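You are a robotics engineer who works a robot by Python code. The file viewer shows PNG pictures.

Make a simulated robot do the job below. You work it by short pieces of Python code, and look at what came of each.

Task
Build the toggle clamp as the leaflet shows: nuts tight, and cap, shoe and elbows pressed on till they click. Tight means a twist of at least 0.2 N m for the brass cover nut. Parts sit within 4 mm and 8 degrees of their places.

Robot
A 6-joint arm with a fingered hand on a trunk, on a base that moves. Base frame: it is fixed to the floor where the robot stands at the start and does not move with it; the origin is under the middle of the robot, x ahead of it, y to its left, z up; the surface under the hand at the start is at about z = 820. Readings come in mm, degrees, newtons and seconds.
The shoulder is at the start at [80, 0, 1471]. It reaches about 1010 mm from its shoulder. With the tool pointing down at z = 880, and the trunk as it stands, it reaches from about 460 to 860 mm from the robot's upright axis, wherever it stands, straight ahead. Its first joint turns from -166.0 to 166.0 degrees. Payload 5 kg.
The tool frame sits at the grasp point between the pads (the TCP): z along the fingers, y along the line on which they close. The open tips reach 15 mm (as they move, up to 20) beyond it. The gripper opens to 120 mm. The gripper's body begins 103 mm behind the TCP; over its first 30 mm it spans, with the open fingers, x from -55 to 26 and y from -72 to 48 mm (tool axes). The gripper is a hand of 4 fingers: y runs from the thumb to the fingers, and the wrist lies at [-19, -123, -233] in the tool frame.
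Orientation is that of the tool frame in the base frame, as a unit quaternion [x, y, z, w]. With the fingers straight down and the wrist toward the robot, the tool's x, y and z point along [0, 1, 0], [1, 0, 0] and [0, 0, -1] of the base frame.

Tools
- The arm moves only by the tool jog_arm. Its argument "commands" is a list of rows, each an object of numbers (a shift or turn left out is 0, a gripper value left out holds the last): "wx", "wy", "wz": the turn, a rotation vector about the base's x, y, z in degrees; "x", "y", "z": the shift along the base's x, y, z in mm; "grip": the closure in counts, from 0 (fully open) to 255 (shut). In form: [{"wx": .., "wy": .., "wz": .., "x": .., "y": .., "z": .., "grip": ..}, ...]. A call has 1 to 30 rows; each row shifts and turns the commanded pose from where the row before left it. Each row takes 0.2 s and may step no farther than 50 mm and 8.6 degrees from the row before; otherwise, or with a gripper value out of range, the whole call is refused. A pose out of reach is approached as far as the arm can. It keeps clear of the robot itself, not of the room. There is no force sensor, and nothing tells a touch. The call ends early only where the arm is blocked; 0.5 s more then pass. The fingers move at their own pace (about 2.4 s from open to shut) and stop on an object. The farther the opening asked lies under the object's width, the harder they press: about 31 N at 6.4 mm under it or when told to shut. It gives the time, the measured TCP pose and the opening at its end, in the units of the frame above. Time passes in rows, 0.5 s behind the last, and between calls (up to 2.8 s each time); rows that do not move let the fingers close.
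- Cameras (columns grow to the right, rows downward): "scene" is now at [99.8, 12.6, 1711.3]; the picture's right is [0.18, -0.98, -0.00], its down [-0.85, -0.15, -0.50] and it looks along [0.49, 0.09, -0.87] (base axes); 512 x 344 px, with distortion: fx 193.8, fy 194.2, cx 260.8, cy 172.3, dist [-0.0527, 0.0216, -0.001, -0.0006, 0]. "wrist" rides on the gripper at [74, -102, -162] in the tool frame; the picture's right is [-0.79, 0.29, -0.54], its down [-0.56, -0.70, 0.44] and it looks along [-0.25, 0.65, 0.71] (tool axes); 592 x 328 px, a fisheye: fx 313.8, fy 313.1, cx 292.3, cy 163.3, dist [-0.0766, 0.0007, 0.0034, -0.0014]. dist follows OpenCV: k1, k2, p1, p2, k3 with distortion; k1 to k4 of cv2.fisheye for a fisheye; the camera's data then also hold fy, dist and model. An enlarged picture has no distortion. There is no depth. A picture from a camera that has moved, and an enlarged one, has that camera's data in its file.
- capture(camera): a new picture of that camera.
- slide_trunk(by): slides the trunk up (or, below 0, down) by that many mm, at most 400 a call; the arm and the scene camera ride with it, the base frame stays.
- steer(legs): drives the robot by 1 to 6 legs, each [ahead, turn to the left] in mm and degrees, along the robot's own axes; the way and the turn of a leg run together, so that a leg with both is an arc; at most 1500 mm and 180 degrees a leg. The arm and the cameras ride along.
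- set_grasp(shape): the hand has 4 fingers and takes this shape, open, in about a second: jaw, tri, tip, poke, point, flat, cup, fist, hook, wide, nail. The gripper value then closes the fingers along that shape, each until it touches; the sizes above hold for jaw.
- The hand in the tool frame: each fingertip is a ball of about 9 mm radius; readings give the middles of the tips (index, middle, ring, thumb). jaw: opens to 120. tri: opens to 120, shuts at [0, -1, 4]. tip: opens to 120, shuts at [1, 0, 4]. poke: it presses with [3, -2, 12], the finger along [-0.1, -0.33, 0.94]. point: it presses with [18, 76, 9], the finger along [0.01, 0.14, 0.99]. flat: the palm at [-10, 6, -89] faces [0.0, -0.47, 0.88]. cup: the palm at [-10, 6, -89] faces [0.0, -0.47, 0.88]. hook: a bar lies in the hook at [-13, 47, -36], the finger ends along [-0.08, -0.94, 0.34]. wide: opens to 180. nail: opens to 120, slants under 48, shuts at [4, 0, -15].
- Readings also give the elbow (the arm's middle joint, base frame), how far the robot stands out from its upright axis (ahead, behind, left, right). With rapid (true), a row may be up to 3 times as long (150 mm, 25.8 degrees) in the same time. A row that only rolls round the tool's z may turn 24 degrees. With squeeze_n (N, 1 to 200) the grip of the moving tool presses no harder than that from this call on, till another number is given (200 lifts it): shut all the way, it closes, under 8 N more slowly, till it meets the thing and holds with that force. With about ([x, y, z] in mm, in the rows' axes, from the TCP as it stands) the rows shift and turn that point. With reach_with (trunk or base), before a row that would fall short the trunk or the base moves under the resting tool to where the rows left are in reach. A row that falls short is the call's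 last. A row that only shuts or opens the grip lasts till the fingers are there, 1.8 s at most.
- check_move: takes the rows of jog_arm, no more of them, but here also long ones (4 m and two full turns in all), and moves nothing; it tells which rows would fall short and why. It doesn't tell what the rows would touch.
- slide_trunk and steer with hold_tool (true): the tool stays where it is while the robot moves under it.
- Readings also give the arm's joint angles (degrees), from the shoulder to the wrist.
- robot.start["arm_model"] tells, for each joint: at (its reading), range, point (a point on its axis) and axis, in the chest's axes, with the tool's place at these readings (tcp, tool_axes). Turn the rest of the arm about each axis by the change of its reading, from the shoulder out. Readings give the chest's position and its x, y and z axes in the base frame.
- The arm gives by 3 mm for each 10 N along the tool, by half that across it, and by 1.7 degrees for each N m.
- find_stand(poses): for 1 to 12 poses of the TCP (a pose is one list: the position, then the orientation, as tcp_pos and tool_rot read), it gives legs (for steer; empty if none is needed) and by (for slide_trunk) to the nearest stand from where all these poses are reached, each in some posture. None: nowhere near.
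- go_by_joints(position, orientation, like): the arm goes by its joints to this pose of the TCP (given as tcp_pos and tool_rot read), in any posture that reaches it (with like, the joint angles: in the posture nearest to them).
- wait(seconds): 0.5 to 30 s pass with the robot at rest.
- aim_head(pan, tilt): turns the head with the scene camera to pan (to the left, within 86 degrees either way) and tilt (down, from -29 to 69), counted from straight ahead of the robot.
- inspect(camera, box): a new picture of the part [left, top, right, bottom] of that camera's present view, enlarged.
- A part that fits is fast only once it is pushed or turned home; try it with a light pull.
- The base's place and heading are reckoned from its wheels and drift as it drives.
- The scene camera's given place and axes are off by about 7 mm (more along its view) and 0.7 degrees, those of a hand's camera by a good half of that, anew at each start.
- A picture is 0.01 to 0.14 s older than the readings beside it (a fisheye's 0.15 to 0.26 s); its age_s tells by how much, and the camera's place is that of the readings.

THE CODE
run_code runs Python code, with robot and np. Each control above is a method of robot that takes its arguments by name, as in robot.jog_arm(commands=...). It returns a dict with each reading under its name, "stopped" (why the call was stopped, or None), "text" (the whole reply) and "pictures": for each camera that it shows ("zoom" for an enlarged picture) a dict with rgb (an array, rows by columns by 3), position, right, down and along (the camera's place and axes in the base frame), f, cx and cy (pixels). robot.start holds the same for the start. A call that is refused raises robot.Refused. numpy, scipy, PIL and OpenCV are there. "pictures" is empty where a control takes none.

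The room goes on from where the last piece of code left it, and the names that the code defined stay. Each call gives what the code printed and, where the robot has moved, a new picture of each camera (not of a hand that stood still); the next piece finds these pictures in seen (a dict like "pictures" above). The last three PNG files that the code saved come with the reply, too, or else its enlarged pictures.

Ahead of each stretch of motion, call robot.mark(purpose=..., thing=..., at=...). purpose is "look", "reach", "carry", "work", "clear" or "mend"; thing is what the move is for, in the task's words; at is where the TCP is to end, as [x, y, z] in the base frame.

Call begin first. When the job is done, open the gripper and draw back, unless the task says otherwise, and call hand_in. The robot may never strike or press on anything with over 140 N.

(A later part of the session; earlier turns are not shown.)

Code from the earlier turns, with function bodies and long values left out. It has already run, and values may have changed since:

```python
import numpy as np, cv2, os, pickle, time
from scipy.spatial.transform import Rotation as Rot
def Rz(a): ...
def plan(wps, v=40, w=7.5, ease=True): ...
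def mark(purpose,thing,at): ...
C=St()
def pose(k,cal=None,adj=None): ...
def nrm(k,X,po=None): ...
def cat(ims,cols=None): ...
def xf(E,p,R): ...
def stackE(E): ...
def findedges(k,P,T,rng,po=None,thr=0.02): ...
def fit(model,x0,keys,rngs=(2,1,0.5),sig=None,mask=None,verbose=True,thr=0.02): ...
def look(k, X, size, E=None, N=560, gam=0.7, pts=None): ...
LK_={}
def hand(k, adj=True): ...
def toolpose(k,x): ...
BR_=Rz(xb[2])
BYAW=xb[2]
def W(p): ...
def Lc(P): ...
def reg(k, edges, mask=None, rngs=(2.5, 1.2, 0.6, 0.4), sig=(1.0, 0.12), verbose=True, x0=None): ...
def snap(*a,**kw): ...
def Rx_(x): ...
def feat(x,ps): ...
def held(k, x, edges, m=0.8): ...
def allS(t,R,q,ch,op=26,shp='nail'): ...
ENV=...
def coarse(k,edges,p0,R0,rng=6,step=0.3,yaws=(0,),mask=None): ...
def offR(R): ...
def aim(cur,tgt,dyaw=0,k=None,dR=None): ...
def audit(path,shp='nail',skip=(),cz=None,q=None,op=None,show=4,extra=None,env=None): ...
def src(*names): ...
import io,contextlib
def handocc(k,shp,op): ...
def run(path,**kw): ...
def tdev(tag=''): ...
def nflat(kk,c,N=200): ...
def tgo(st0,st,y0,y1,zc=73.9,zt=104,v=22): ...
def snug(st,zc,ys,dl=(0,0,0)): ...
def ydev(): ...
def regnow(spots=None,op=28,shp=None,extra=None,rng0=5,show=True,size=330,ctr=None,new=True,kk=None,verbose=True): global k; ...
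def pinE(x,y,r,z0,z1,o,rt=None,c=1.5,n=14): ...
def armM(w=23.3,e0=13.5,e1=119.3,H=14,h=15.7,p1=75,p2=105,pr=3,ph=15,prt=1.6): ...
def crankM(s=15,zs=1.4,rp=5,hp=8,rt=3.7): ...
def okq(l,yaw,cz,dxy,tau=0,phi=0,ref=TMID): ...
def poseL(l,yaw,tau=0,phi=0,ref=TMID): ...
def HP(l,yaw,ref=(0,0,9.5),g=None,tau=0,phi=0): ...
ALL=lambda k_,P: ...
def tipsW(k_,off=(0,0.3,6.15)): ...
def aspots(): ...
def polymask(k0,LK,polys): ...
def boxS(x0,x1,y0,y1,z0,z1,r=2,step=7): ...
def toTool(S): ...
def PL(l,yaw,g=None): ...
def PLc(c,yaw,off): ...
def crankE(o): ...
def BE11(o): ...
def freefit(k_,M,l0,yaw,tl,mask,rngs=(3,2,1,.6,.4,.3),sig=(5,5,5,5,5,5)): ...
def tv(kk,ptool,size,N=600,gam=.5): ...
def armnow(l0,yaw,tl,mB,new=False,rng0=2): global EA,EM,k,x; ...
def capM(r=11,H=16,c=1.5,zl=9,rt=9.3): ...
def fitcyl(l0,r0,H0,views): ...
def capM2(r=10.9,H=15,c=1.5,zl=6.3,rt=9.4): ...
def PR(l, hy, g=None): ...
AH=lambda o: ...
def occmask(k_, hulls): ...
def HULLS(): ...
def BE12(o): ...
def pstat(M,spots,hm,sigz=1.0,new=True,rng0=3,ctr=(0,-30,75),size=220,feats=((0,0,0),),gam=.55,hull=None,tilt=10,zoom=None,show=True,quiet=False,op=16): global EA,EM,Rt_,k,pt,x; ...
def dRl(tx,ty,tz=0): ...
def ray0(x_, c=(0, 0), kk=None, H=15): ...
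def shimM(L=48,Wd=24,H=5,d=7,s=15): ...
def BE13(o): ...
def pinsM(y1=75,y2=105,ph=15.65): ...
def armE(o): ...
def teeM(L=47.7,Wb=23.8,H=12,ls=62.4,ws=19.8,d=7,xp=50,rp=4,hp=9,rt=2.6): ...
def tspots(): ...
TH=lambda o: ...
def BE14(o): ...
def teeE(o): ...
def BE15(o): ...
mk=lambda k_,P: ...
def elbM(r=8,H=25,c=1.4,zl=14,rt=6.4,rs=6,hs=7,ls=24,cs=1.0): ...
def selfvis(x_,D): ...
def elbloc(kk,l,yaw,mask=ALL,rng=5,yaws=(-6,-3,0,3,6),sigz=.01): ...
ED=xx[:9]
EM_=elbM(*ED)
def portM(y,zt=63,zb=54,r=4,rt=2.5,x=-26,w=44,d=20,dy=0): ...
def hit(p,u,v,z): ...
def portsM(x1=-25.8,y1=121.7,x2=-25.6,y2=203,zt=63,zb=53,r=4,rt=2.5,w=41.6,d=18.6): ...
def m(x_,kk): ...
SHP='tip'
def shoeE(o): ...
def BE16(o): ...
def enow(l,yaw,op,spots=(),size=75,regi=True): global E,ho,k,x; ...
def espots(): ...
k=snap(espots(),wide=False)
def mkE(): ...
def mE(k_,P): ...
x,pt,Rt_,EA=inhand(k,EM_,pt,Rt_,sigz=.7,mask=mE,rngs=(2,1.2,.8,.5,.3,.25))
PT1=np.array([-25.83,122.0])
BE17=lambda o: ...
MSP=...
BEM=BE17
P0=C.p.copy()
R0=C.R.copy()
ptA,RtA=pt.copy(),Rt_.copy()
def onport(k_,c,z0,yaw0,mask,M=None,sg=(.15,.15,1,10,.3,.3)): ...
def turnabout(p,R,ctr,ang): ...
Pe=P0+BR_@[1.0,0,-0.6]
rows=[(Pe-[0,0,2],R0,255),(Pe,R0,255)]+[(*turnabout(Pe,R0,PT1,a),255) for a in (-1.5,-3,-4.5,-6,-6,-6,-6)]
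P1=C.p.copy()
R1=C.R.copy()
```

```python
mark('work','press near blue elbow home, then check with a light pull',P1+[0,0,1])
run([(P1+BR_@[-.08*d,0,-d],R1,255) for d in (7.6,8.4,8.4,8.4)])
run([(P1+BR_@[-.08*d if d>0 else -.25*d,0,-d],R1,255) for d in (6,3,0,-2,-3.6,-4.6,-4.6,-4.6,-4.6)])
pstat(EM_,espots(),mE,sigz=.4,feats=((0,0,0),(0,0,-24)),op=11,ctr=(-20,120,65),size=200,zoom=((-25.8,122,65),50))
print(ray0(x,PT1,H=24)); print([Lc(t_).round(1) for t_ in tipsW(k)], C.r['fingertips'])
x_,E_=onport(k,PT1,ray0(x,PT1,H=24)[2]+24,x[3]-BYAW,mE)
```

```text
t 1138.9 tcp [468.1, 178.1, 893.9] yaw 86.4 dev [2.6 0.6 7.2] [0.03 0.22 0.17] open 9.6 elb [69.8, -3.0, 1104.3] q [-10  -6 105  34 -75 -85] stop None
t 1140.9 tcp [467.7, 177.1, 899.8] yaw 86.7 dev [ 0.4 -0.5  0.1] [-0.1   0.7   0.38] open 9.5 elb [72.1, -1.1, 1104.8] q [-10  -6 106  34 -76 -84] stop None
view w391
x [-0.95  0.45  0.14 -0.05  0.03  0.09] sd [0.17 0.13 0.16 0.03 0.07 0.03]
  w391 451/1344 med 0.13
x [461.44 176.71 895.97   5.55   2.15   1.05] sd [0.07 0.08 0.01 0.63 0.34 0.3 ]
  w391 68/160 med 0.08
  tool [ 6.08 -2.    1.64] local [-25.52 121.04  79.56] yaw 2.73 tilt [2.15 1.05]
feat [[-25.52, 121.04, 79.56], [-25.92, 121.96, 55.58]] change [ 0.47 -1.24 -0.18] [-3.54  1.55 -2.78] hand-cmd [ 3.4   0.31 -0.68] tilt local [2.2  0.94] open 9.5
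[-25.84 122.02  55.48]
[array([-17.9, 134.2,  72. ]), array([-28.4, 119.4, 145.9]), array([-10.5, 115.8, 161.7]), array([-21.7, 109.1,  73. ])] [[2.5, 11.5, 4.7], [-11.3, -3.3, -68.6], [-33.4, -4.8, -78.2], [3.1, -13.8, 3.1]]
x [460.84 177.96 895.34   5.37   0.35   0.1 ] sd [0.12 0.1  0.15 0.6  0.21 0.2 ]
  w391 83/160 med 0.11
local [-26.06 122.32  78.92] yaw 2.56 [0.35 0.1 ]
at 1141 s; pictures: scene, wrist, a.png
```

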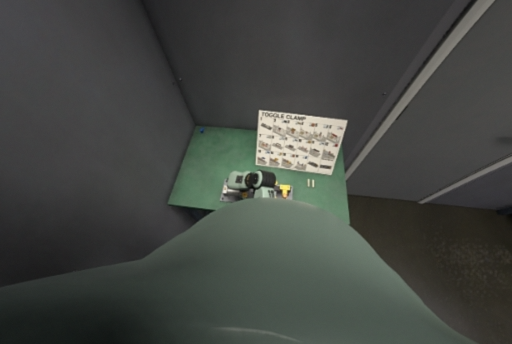

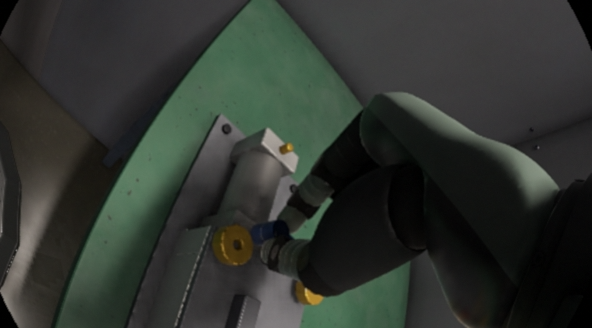

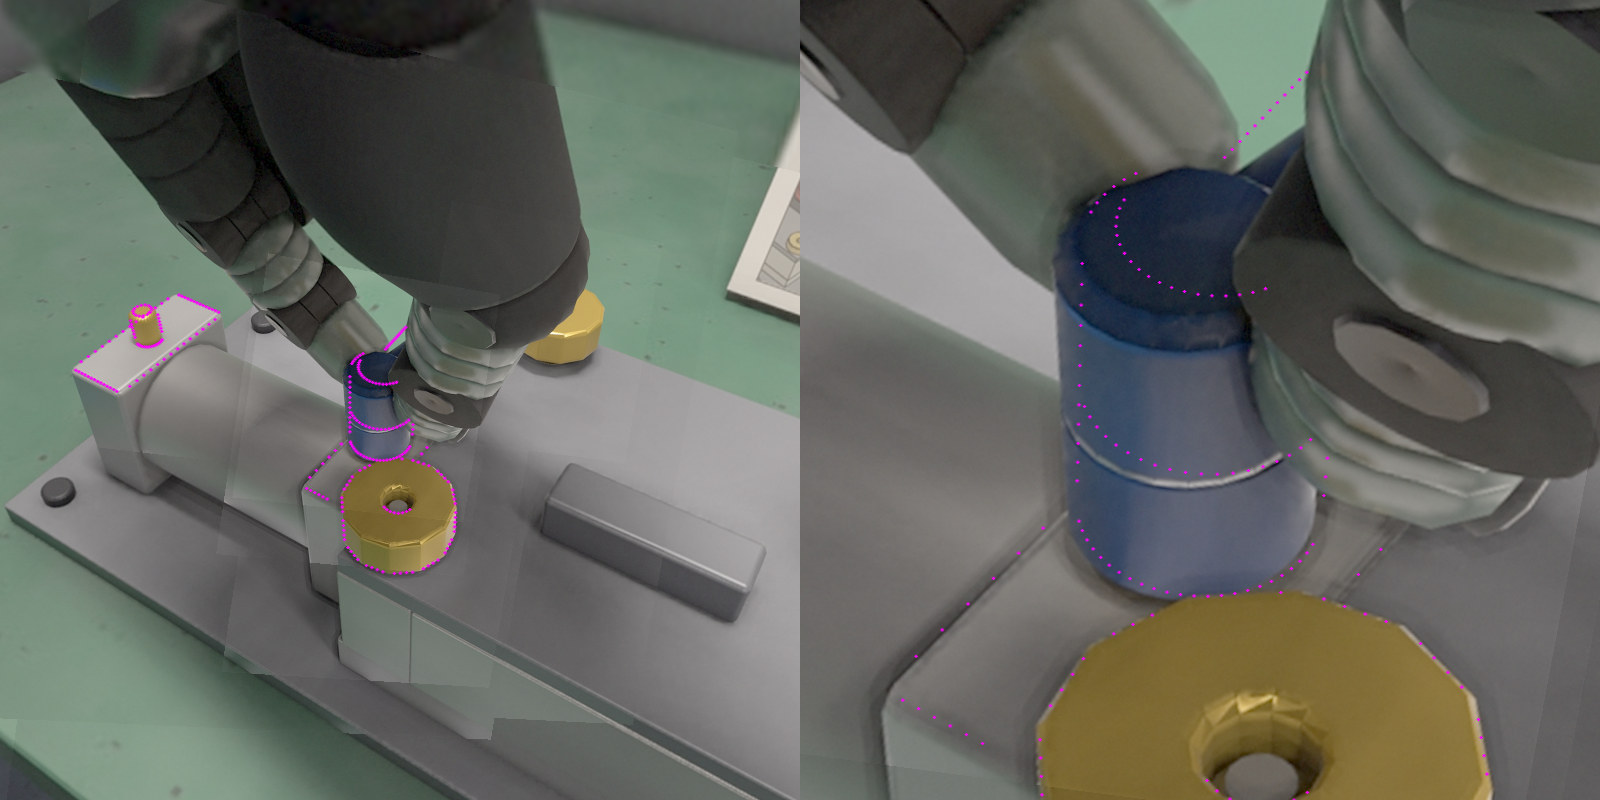

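```python
def mE2(k_,P):
    L=Lc(P); return handocc(k_,SHP,10)(k_,P)|True
best=[]
for yw in (-20,-15,-10,-5):
    x_,E_=freefit(k,EM_,(-26,122.6,78.5),yw,(-1,-1),mE,rngs=(1,.6,.4,.3),sig=(1,1,1,5,2,2)); best.append((x_,E_))
x_,E_=best[1]
P,T=stackE(E_); m=mE(k,P)
cat([look(k,W((-25.8,122,65)),50,[(P[m],T[m])],N=800,gam=.5),look('w390',W((-20,110,62)),60,None,N=800,gam=.5)]).save('a.png')
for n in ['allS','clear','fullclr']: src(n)
t,Rh=hand('w390'); S=allS(t,Rh,None,None,9.6,'tip')
for n,v in S.items():
    L=Lc(v[:,:3]); i=np.argmin(L[:,2]-v[:,3]); print(n,L[i].round(1),v[i,3],(L[i,2]-v[i,3]).round(1))
```

```text
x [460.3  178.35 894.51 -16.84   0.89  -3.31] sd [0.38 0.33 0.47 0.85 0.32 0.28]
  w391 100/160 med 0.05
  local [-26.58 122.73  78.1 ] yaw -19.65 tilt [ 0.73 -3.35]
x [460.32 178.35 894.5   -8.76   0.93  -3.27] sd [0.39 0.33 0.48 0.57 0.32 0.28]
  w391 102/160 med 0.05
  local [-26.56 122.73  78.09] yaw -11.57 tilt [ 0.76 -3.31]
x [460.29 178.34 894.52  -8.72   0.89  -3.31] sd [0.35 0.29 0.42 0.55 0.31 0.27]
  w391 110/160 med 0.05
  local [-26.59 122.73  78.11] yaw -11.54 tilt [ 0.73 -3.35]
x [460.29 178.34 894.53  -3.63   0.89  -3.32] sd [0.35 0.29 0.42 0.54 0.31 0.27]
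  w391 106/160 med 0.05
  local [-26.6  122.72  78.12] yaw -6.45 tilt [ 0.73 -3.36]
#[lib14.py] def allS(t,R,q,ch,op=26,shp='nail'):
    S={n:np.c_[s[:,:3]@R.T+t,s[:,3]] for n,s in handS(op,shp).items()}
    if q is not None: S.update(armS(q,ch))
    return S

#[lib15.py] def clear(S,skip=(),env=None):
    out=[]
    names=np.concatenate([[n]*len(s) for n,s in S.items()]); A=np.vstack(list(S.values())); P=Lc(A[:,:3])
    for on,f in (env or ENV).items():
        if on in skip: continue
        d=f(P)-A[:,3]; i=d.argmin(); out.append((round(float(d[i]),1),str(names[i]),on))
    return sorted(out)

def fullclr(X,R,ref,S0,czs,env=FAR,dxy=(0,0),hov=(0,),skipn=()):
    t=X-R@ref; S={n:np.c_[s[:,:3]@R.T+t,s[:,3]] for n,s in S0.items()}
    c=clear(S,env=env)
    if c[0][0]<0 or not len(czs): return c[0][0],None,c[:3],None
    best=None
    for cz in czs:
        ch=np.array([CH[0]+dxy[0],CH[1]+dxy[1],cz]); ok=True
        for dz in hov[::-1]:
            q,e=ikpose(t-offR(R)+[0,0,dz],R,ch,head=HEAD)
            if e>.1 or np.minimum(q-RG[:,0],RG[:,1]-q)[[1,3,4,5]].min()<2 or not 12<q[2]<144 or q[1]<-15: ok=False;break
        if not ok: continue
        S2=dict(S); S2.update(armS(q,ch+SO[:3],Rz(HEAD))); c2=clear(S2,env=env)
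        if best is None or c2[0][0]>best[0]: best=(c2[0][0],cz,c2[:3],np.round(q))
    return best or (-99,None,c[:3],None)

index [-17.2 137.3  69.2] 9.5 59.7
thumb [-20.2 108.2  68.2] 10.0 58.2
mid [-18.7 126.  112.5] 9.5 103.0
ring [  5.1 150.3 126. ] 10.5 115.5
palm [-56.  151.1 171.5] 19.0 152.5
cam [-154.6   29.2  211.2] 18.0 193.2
at 1141 s; pictures: a.png
```

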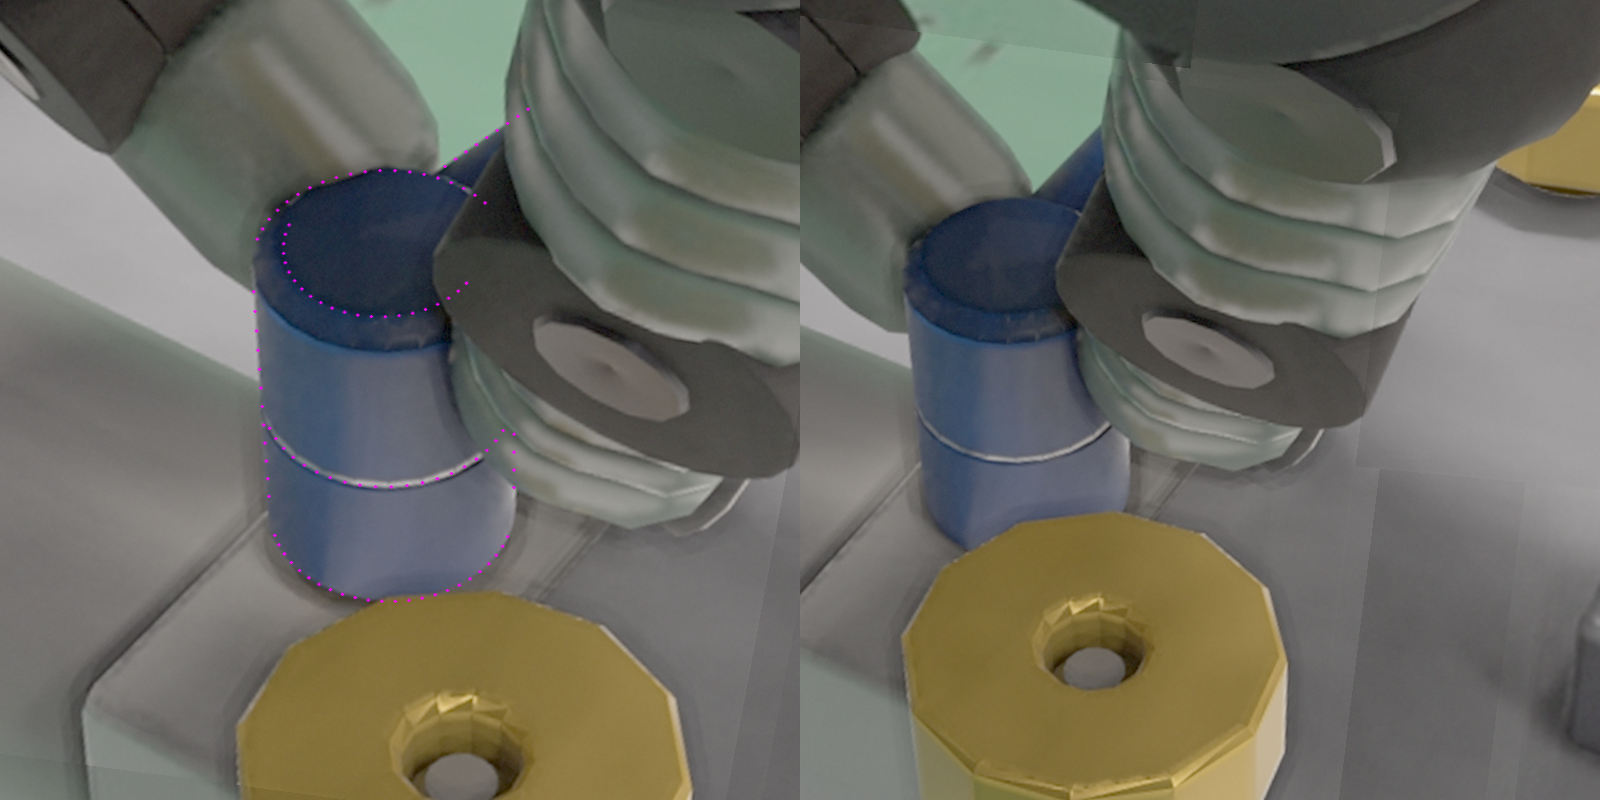

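```python
x=best[2][0]; pt,Rt_=toolpose(k,x); print(pt, np.degrees(Rot.from_matrix(Rt_@RtA.T).as_rotvec()))
for z in (96,75.8):
    p,R,g=PL((*PT1,z),0)
    print(z,Lc(p).round(1),np.degrees(Rot.from_matrix(R@C.R.T).as_rotvec()).round(1))
    audit([(p,R,g)],'tip',op=10,skip=('port1',),show=5)
print(list(ENV.keys()))
```

```text
[ 7.7  -0.46  2.67] [ 0.75 -3.39  8.48]
96 [-15.6 122.6 100.1] [-1.5  3.9 11.9]
margins [155.4  65.9  43.7 127.4  25.9  81.5] err 0.00 max step 
rows 1 [(20.7, 'thumb', 'nutNL', 0), (24.1, 'thumb', 'frame', 0), (27.6, 'thumb', 'nutFL', 0), (28.8, 'thumb', 'cyl', 0), (29.8, 'thumb', 'handle', 0)]
75.8 [-15.6 122.6  79.9] [-1.5  3.9 11.9]
margins [155.4  65.7  46.8 127.3  28.6  79.5] err 0.00 max step 
rows 1 [(3.9, 'thumb', 'frame', 0), (8.8, 'thumb', 'cyl', 0), (12.4, 'thumb', 'nutNL', 0), (20.9, 'thumb', 'handle', 0), (22.3, 'thumb', 'sNL', 0)]
['wall', 'lwall', 'table', 'board', 'wedge', 'foot', 'cyl', 'port1', 'port2', 'sFL', 'sNL', 'sFR', 'sNR', 'elbowF', 'crank', 'postF', 'postN', 'frame', 'base', 'handle', 'strips', 'nutFL', 'nutFR', 'nutNR', 'nutNL', 'arm', 'armpins', 'capon', 'shimon', 'Ton', 'Tstem', 'shoeon']
at 1141 s; pictures: none, as the robot has not moved
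```

```python
pH,RH,_=PL((*PT1,96),0)
mark('mend','lift near blue elbow clear of port 1 after the pull freed it',pH)
pa=plan([(C.p+BR_@[0.6,0,9],C.R,None)],v=3,ease=False)
Cp,CR=C.p.copy(),C.R.copy(); C.p,C.R=pa[-1][0],pa[-1][1]; pb=plan([(pH,RH,None)],v=4,w=4); C.p,C.R=Cp,CR
pa=pa+pb; audit(pa,'tip',op=10,skip=('port1',))
run(pa+[pa[-1]]*3)
pstat(EM_,espots(),mE,sigz=.4,feats=((0,0,0),(0,0,-24)),op=10,ctr=(-20,120,65),size=200,zoom=((-25.8,122,78),60))
print([Lc(t_).round(1) for t_ in tipsW(k)], C.r['fingertips'])
```

```text
margins [154.   59.4  39.4 127.4  25.9  81.5] err 0.01 max step [0.5 1.6 1.2 0.8 3.3 1.9]
rows 9 [(7.6, 'thumb', 'nutNL', 0), (9.3, 'thumb', 'frame', 0), (14.3, 'thumb', 'cyl', 0), (17.1, 'thumb', 'sNL', 0)]
t 1143.4 tcp [472.5, 178.6, 915.5] yaw 98.2 dev [ 1.2 -0.2 -0.9] [-0.05  0.44 -0.01] open 9.0 elb [117.5, 4.7, 1108.7] q [ -8   0 103  37 -90 -90] stop None
view w392
x [-0.75  0.66  0.77  0.02  0.02  0.17] sd [0.23 0.13 0.14 0.03 0.07 0.02]
  w392 458/1344 med 0.11
x [464.88 180.66 912.74   3.18  -4.55   2.78] sd [0.05 0.06 0.01 0.44 0.27 0.23]
  w392 105/160 med 0.05
  tool [7.44 1.33 2.68] local [-21.89 124.81  96.33] yaw 0.36 tilt [-4.55  2.78]
feat [[-21.89, 124.81, 96.33], [-23.15, 122.97, 72.43]] change [-0.26  1.79  0.01] [ 3.96  2.95 -1.25] hand-cmd [3.78 1.25 0.25] tilt local [-4.4  3. ] open 9.0
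[array([-16.9, 137.3,  88.6]), array([-18.8, 121.1, 164.1]), array([  0.4, 121.5, 178.7]), array([-13.8, 111.4,  91. ])] [[3.3, 13.0, 5.4], [-11.3, -3.3, -68.6], [-33.4, -4.8, -78.2], [2.2, -13.1, 3.4]]
at 1143 s; pictures: scene, wrist, a.png
```

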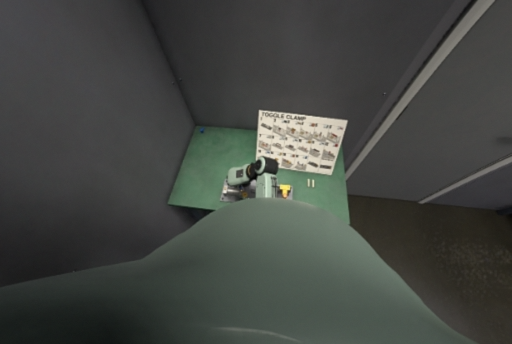

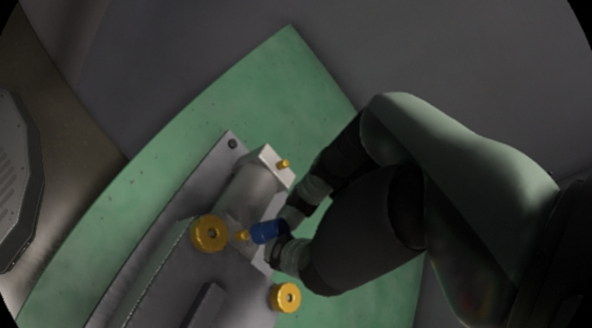

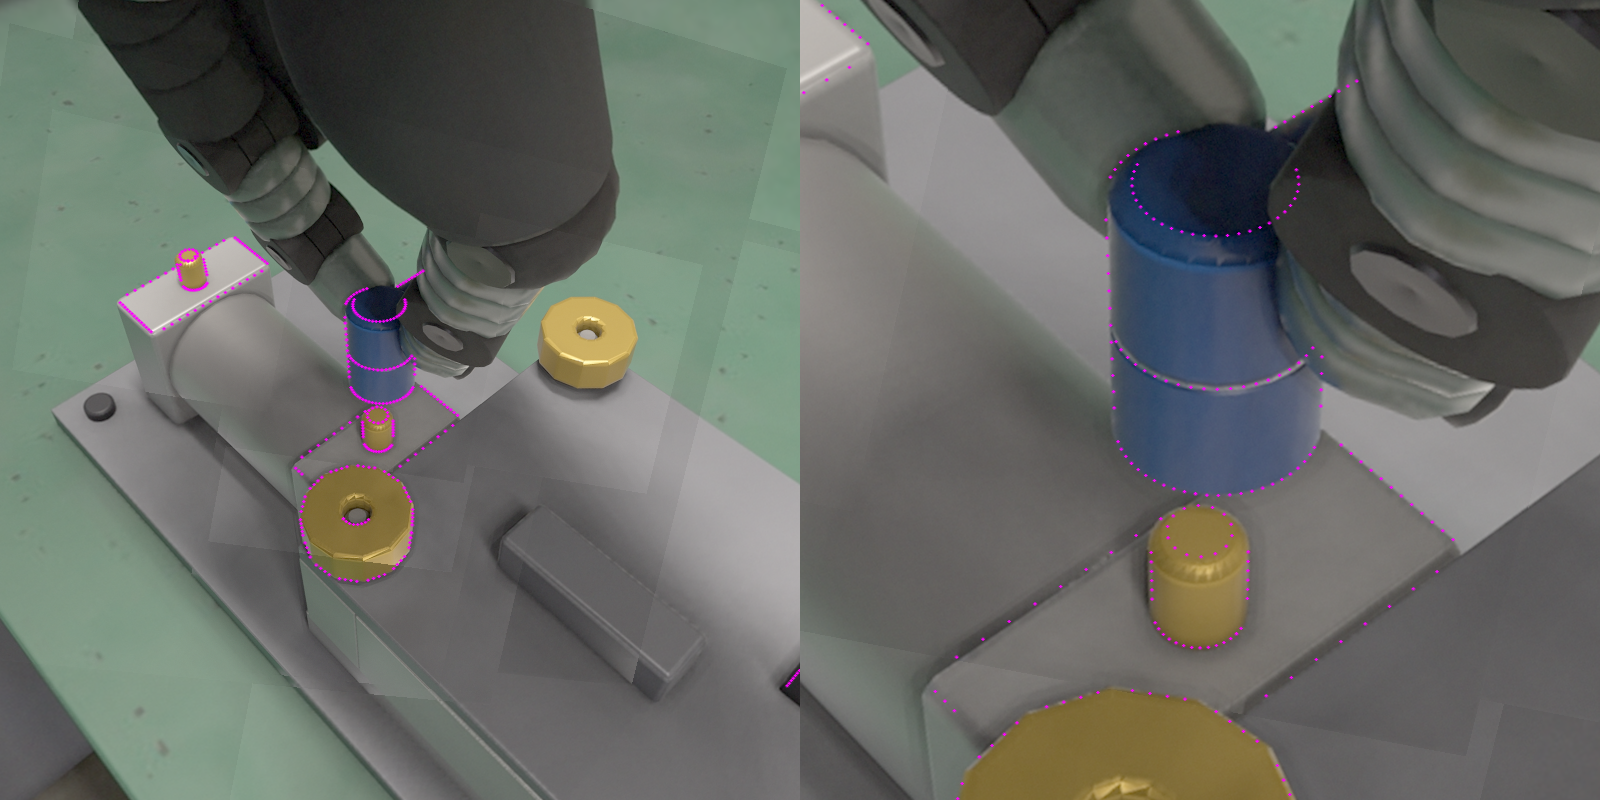

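```python
cur=feat(x,[[0,0,-24]])[0]
p,R=aim(cur,(PT1[0],PT1[1],64.5),dR=dRl(4.4,-3.0,-0.4))
audit([(p-[0,0,13],R,255)],'tip',op=10,skip=('port1',))
mark('carry','near blue elbow back onto cylinder port 1',p-[0,0,13])
run(plan([(p,R,None)],v=3,w=2)+[(p,R,C.g)]*3)
pstat(EM_,espots(),mE,sigz=.4,feats=((0,0,0),(0,0,-24)),op=10,ctr=(-20,120,65),size=200,zoom=((-25.8,122,70),55))
print(ray0(x,PT1,H=24)); print([Lc(t_).round(1) for t_ in tipsW(k)], C.r['fingertips'])
```

```text
margins [158.4  63.1  46.1 122.3  31.4  74.8] err 0.00 max step 
rows 1 [(2.6, 'thumb', 'frame', 0), (7.8, 'thumb', 'nutNL', 0), (8.1, 'thumb', 'cyl', 0), (16.9, 'thumb', 'handle', 0)]
t 1144.9 tcp [468.1, 175.3, 909.2] yaw 97.9 dev [ 0.5 -0.5  0.3] [-0.42  0.6   0.11] open 9.0 elb [96.1, 1.0, 1108.5] q [ -6  -2 103  41 -86 -95] stop None
view w393
x [-0.57 -0.34  0.33  0.02  0.06  0.03] sd [0.23 0.13 0.15 0.03 0.07 0.03]
  w393 504/1344 med 0.13
x [460.95 177.2  904.36   4.05   0.37   0.58] sd [0.06 0.06 0.01 0.46 0.29 0.26]
  w393 103/160 med 0.06
  tool [7.39 1.09 2.7 ] local [-25.99 121.55  87.95] yaw 1.24 tilt [0.37 0.58]
feat [[-25.99, 121.55, 87.95], [-26.23, 121.71, 63.95]] change [-0.05 -0.24  0.02] [-1.11  0.36 -0.99] hand-cmd [ 3.54  1.1  -0.26] tilt local [0.39 0.56] open 9.0
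[-25.91 122.07  63.48]
[array([-20.3, 134.6,  82.4]), array([-26.4, 113.2, 155.3]), array([ -7.9, 112.4, 170.8]), array([-16.8, 108.2,  82.9])] [[2.7, 12.9, 4.6], [-11.3, -3.3, -68.6], [-33.4, -4.8, -78.2], [1.0, -13.6, 2.9]]
at 1145 s; pictures: scene, wrist, a.png
```

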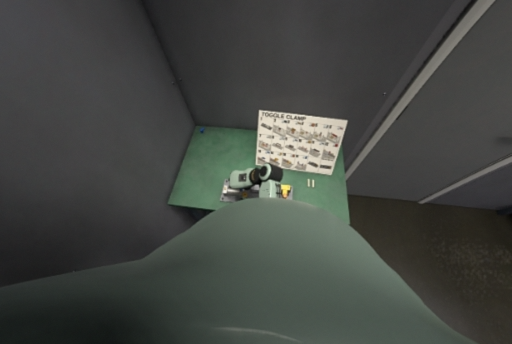

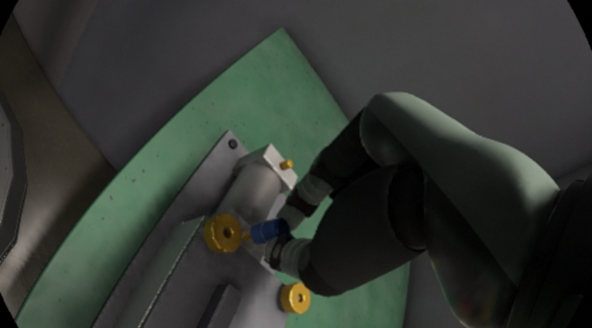

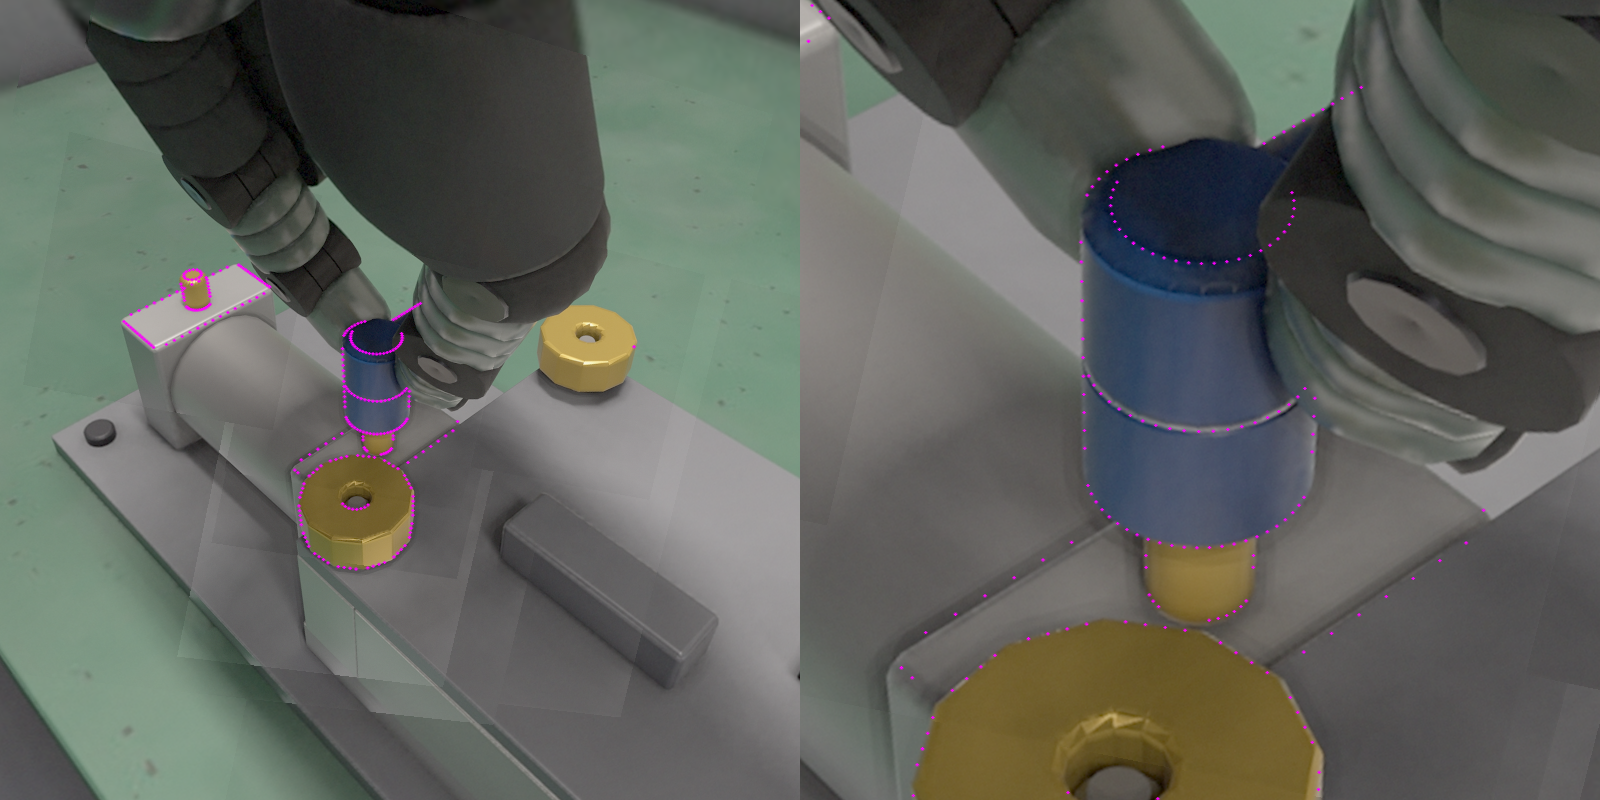

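```python
cur=feat(x,[[0,0,-24]])[0]
p1,R1=aim(cur,(PT1[0]-0.2,PT1[1]-0.1,62.6),dR=dRl(-.2,-.3,-0.8))
p2=p1-[0,0,7.4]
run([(p1,R1,C.g)]+[(p1+(p2-p1)*s,R1,C.g) for s in (0.18,.38,.58,.78,.93,1,1,1,1)])
pstat(EM_,espots(),mE,sigz=.4,feats=((0,0,0),(0,0,-24)),op=10,ctr=(-20,120,65),size=200,zoom=((-25.8,122,65),50))
print(ray0(x,PT1,H=24)); print([Lc(t_).round(1) for t_ in tipsW(k)], C.r['fingertips'])
x_,E_=onport(k,PT1,ray0(x,PT1,H=24)[2]+24,x[3]-BYAW,mE)
```

```text
t 1147.0 tcp [469.4, 176.7, 903.9] yaw 97.3 dev [1.7 0.7 3.7] [0.02 0.27 0.22] open 9.0 elb [95.4, 2.3, 1105.9] q [ -6  -3 102  41 -84 -96] stop None
view w394
x [-0.72 -1.13  1.12  0.02  0.16 -0.05] sd [0.21 0.13 0.16 0.03 0.07 0.03]
  w394 435/1344 med 0.14
x [462.02 178.12 899.71   2.09  -1.27  -0.17] sd [0.07 0.08 0.01 0.61 0.44 0.36]
  w394 64/160 med 0.08
  tool [6.76 1.65 2.96] local [-24.88 122.42  83.3 ] yaw -0.72 tilt [-1.27 -0.17]
feat [[-24.88, 122.42, 83.3], [-24.83, 121.89, 59.3]] change [-0.63  0.56  0.26] [ 2.11 -0.07  0.56] hand-cmd [3.9  1.03 3.88] tilt local [-1.27 -0.1 ] open 9.0
[-25.24 121.45  59.88]
[array([-19.3, 133. ,  77.9]), array([-26.6, 113.3, 150.7]), array([ -8.3, 112.2, 166.4]), array([-13.4, 108.4,  80.6])] [[2.5, 11.1, 4.5], [-11.3, -3.3, -68.6], [-33.4, -4.8, -78.2], [-2.6, -13.6, 1.6]]
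x [461.28 177.53 900.69   2.54   0.    -0.06] sd [0.1  0.11 0.14 0.49 0.24 0.23]
  w394 78/160 med 0.09
local [-25.65 121.87  84.28] yaw -0.28 [ 0.   -0.06]
at 1147 s; pictures: scene, wrist, a.png
```

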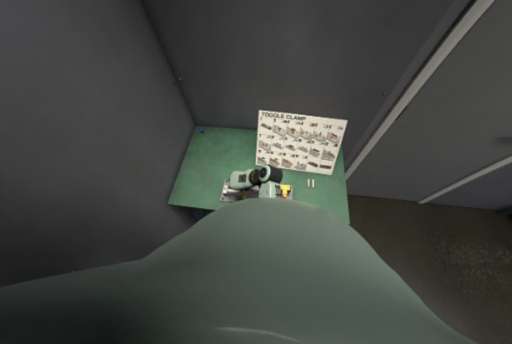

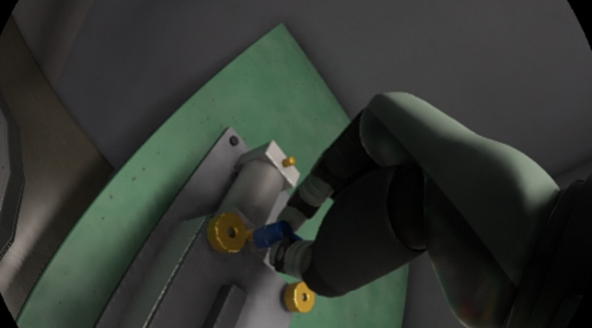

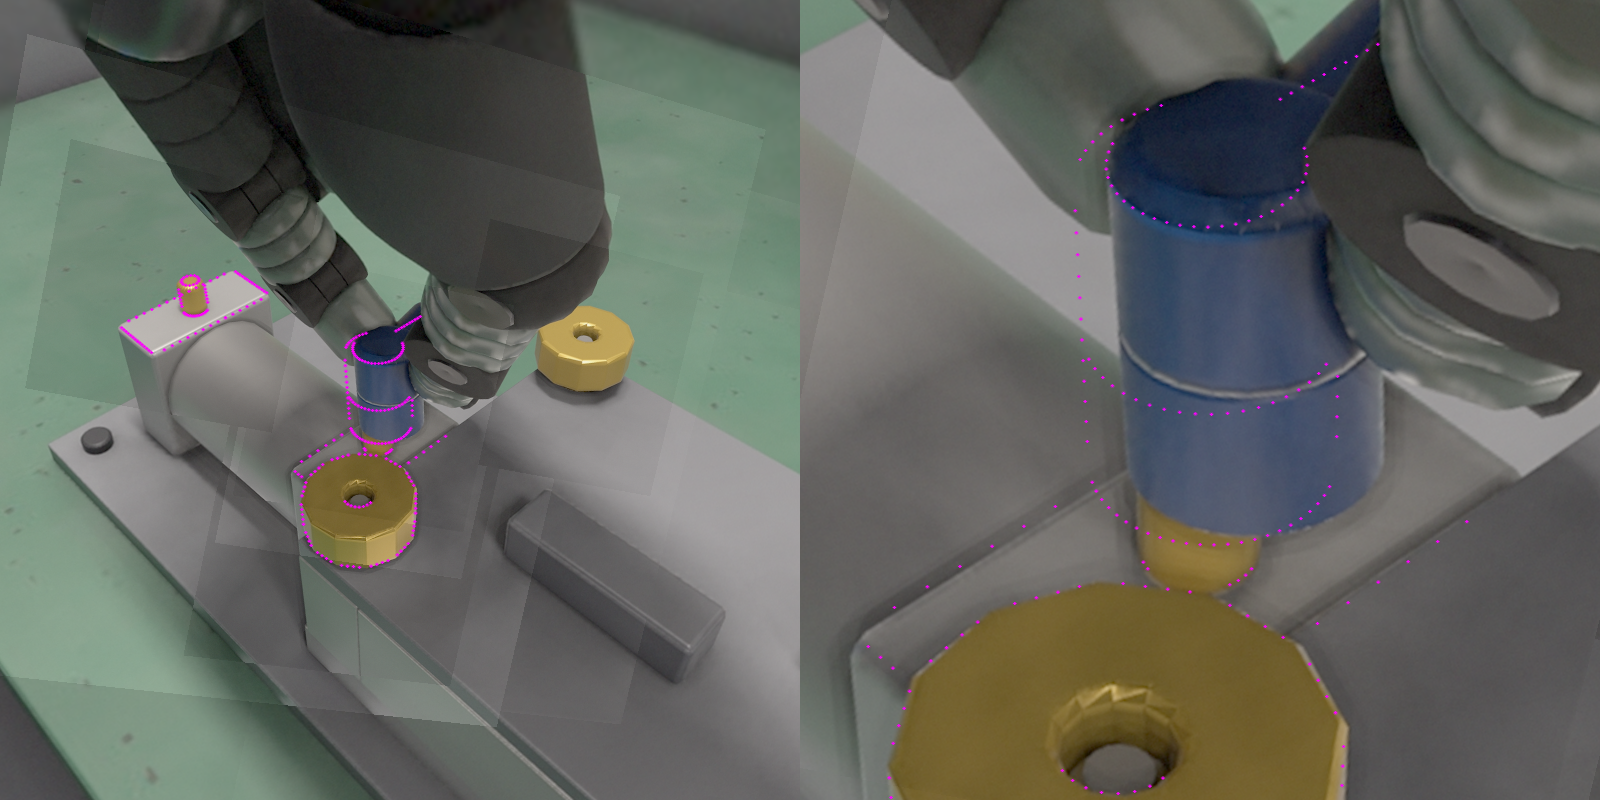

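```python
def mE3(k_,P):
    return handocc(k_,SHP,9)(k_,P)
res_=[]
for l0 in [(-23,121,85),(-22,121.5,85.5),(-23.5,120,86)]:
    for yw in (8,15):
        x_,E_=freefit(k,EM_,l0,yw,(-2,-1),ALL,rngs=(1.5,1,.6,.4,.3),sig=(2,2,.6,5,3,3)); res_.append((x_,E_))
x_,E_=res_[0]
cat([look(k,W((-25.8,122,70)),55,E_,N=800,gam=.5),look(k,W((-25.8,122,70)),55,res_[3][1],N=800,gam=.5)]).save('a.png')
print(feat(x_,[[0,0,-24]]))
```

```text
x [462.89 176.06 902.26  17.34  -4.53   0.66] sd [0.18 0.22 0.24 0.28 0.3  0.23]
  w394 152/160 med 0.07
  local [-24.11 120.32  85.85] yaw 14.53 tilt [-4.5   0.88]
x [463.01 175.99 902.23  17.87  -4.15   1.05] sd [0.18 0.22 0.24 0.28 0.3  0.22]
  w394 156/160 med 0.08
  local [-23.99 120.25  85.82] yaw 15.06 tilt [-4.09  1.25]
x [462.42 175.53 902.87  16.72  -4.49   0.06] sd [0.18 0.22 0.24 0.25 0.27 0.22]
  w394 148/160 med 0.07
  local [-24.6  119.81  86.45] yaw 13.90 tilt [-4.48  0.28]
x [462.8  175.99 902.36  17.46  -4.75   0.48] sd [0.18 0.22 0.24 0.28 0.29 0.23]
  w394 151/160 med 0.07
  local [-24.2  120.26  85.95] yaw 14.65 tilt [-4.72  0.71]
x [462.25 175.28 903.13  16.74  -4.32   0.07] sd [0.17 0.21 0.23 0.25 0.27 0.22]
  w394 154/160 med 0.07
  local [-24.78 119.57  86.72] yaw 13.93 tilt [-4.31  0.28]
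x [462.26 175.28 903.12  16.77  -4.33   0.1 ] sd [0.17 0.21 0.24 0.25 0.27 0.22]
  w394 152/160 med 0.07
  local [-24.77 119.57  86.71] yaw 13.96 tilt [-4.32  0.31]
[[-24.48 118.44  61.93]]
at 1147 s; pictures: a.png
```

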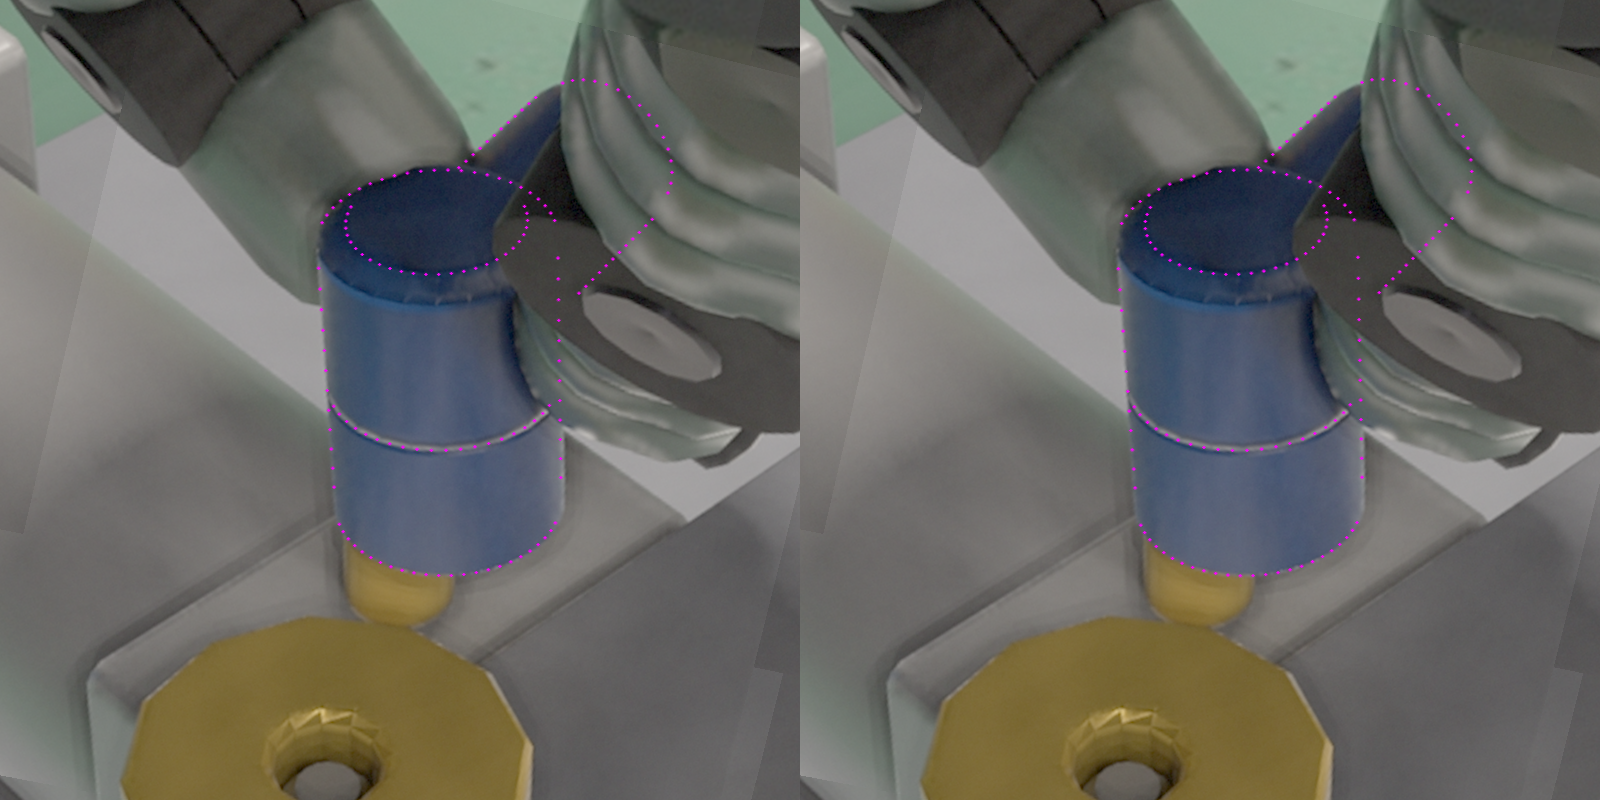

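```python
x=res_[0][0]; pt,Rt_=toolpose(k,x); print(pt)
p=C.p+[0,0,8.0]
mark('mend','lift near blue elbow off the port top after the socket missed',p)
run([(C.p+[0,0,d],C.R,255) for d in (2,4)])
run([(p-[0,0,d],C.R,255) for d in (2,.6,0,0,0,0,0)],squeeze_n=8)
k=snap(espots()+MSP,wide=True)
def efit(k_,l0,yaws,tl=(0,0),sigz=1.):
    ho=handocc(k_,SHP,9); out=[]
    for yw in yaws:
        with contextlib.redirect_stdout(io.StringIO()):
            p_,dy=coarse(k_,EM_,W(l0),Rz(BYAW+yw),4,yaws=(0,),mask=ALL)
            x_,E_=freefit(k_,EM_,Lc(p_),yw,tl,ALL,rngs=(1.5,1,.6,.4,.3),sig=(3,3,sigz,6,4,4))
        P,T=stackE(E_); q,nn,sc,ok,pix,g=findedges(k_,P,T,.3,pose(k_),.01); r=np.abs(((nrm(k_,P)-q)*nn).sum(1)*sc)
        out.append(((ok&(r<.08)).sum(),x_,E_)); print(yw,out[-1][0],Lc(x_[:3]).round(2),round(x_[3]-BYAW,1),x_[4:].round(1))
    return max(out,key=lambda a:a[0])[1:]
t,Rh=hand(k); l0=Lc(t+Rh@pt); print(l0, C.r['fingertips'])
x,E=efit(k,l0,(0,7,14))
cat([look(k,W((-25.8,122,72)),55,E,N=800,gam=.5)]).save('a.png')
```

```text
[ 5.38 -0.33  0.58]
t 1147.9 tcp [470.5, 175.6, 905.0] yaw 97.1 dev [ 2.8 -0.4  0.8] [-0.05  0.16 -0.03] open 8.2 elb [95.4, 2.3, 1105.9] q [ -6  -3 102  41 -84 -96] stop None
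t 1149.6 tcp [468.1, 176.1, 909.9] yaw 97.1 dev [0.4 0.1 1.7] [-0.06  0.27 -0.02] open 2.8 elb [95.4, 2.3, 1105.9] q [ -6  -3 103  41 -85 -95] stop None
view w395
[-23.52 120.18  90.82] [[2.1, 6.5, 3.9], [-11.3, -3.3, -68.6], [-33.3, -5.1, -76.9], [1.6, -7.0, 2.0]]
0 54 [-27.56 118.1   91.81] 3.0 [1.  5.2]
7 56 [-27.57 118.12  91.19] 8.9 [2.6 3.9]
14 54 [-27.61 118.92  90.96] 17.9 [1.  2.5]
at 1150 s; pictures: scene, wrist, a.png
```

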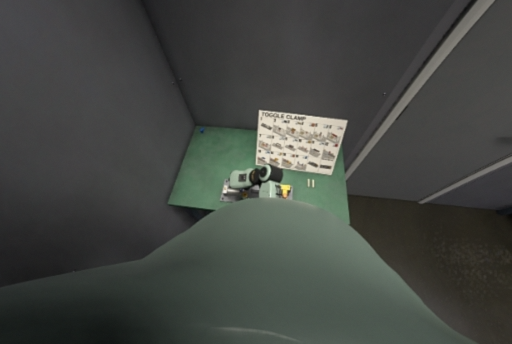

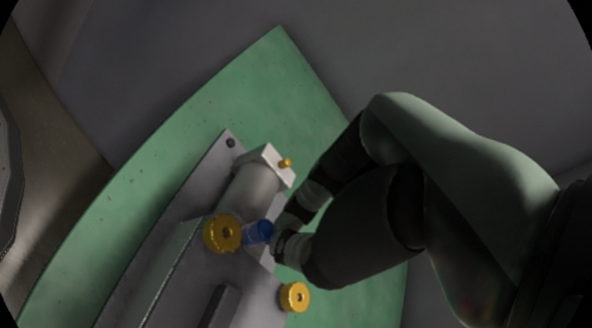

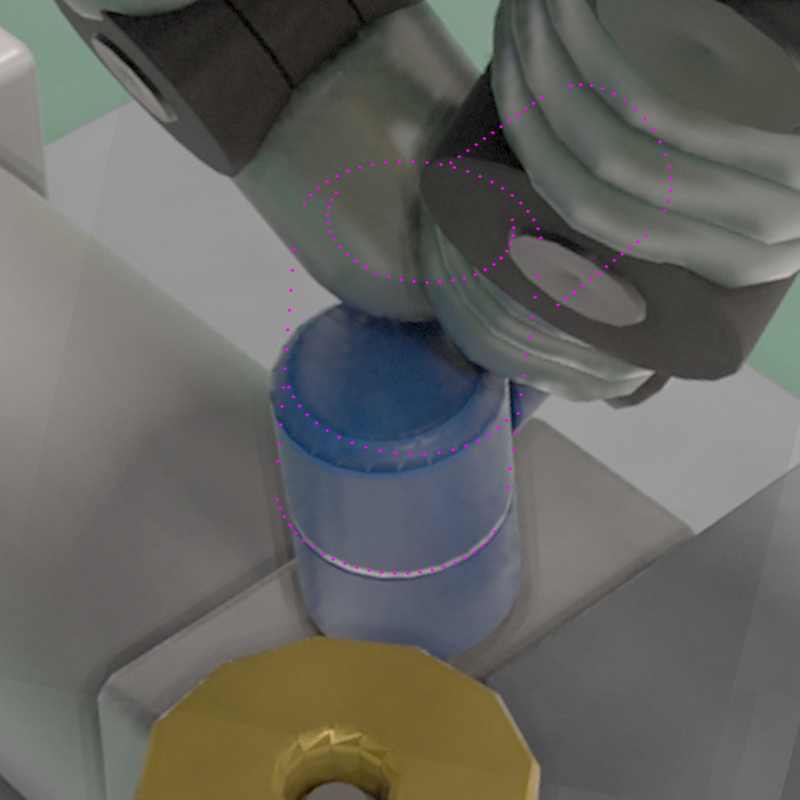

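```python
ho=handocc(k,SHP,0); oc=occmask(k,HULLS())
hd=held(k,np.r_[W((-27,121,79)),0,0,0],EM_,2)
EM=reg(k,BEM,mask=lambda k_,P: ho(k_,P)&oc(k_,P)&hd(k_,P),rngs=(3,1.5,.8,.5,.3),sig=(2,.15))
im=look(k,W((-25.8,122,66)),50,None,N=900,gam=.5)
O_,r_,d_=LK_[k]
def mpoly(poly):
    poly=np.array(poly,np.float32); o=pose(k)[0]; X=W((-25.8,122,66)); a=(X-o)/np.linalg.norm(X-o); res=np.linalg.norm(r_)
    def f(k_,P):
        v=P-o; Q=o+v*(((X-o)@a)/(v@a))[:,None]-O_; px=np.stack([Q@r_,Q@d_],-1)/res**2
        return np.array([cv2.pointPolygonTest(poly,(float(u),float(v)),False)>0 for u,v in px])
    return f
cat([im,look(k,W((-25.8,122,66)),110,None,N=900,gam=.5)]).save('a.png')
print([Lc(t_).round(1) for t_ in tipsW(k)])
```

```text
x [-0.12  0.03 -0.51  0.08  0.01  0.16] sd [0.15 0.11 0.13 0.03 0.05 0.02]
  w395 490/1344 med 0.11
[array([-18.6, 128.8,  82.9]), array([-26.6, 113.7, 155.3]), array([ -8. , 112.4, 169.7]), array([-17.7, 115.2,  84. ])]
at 1150 s; pictures: a.png
```

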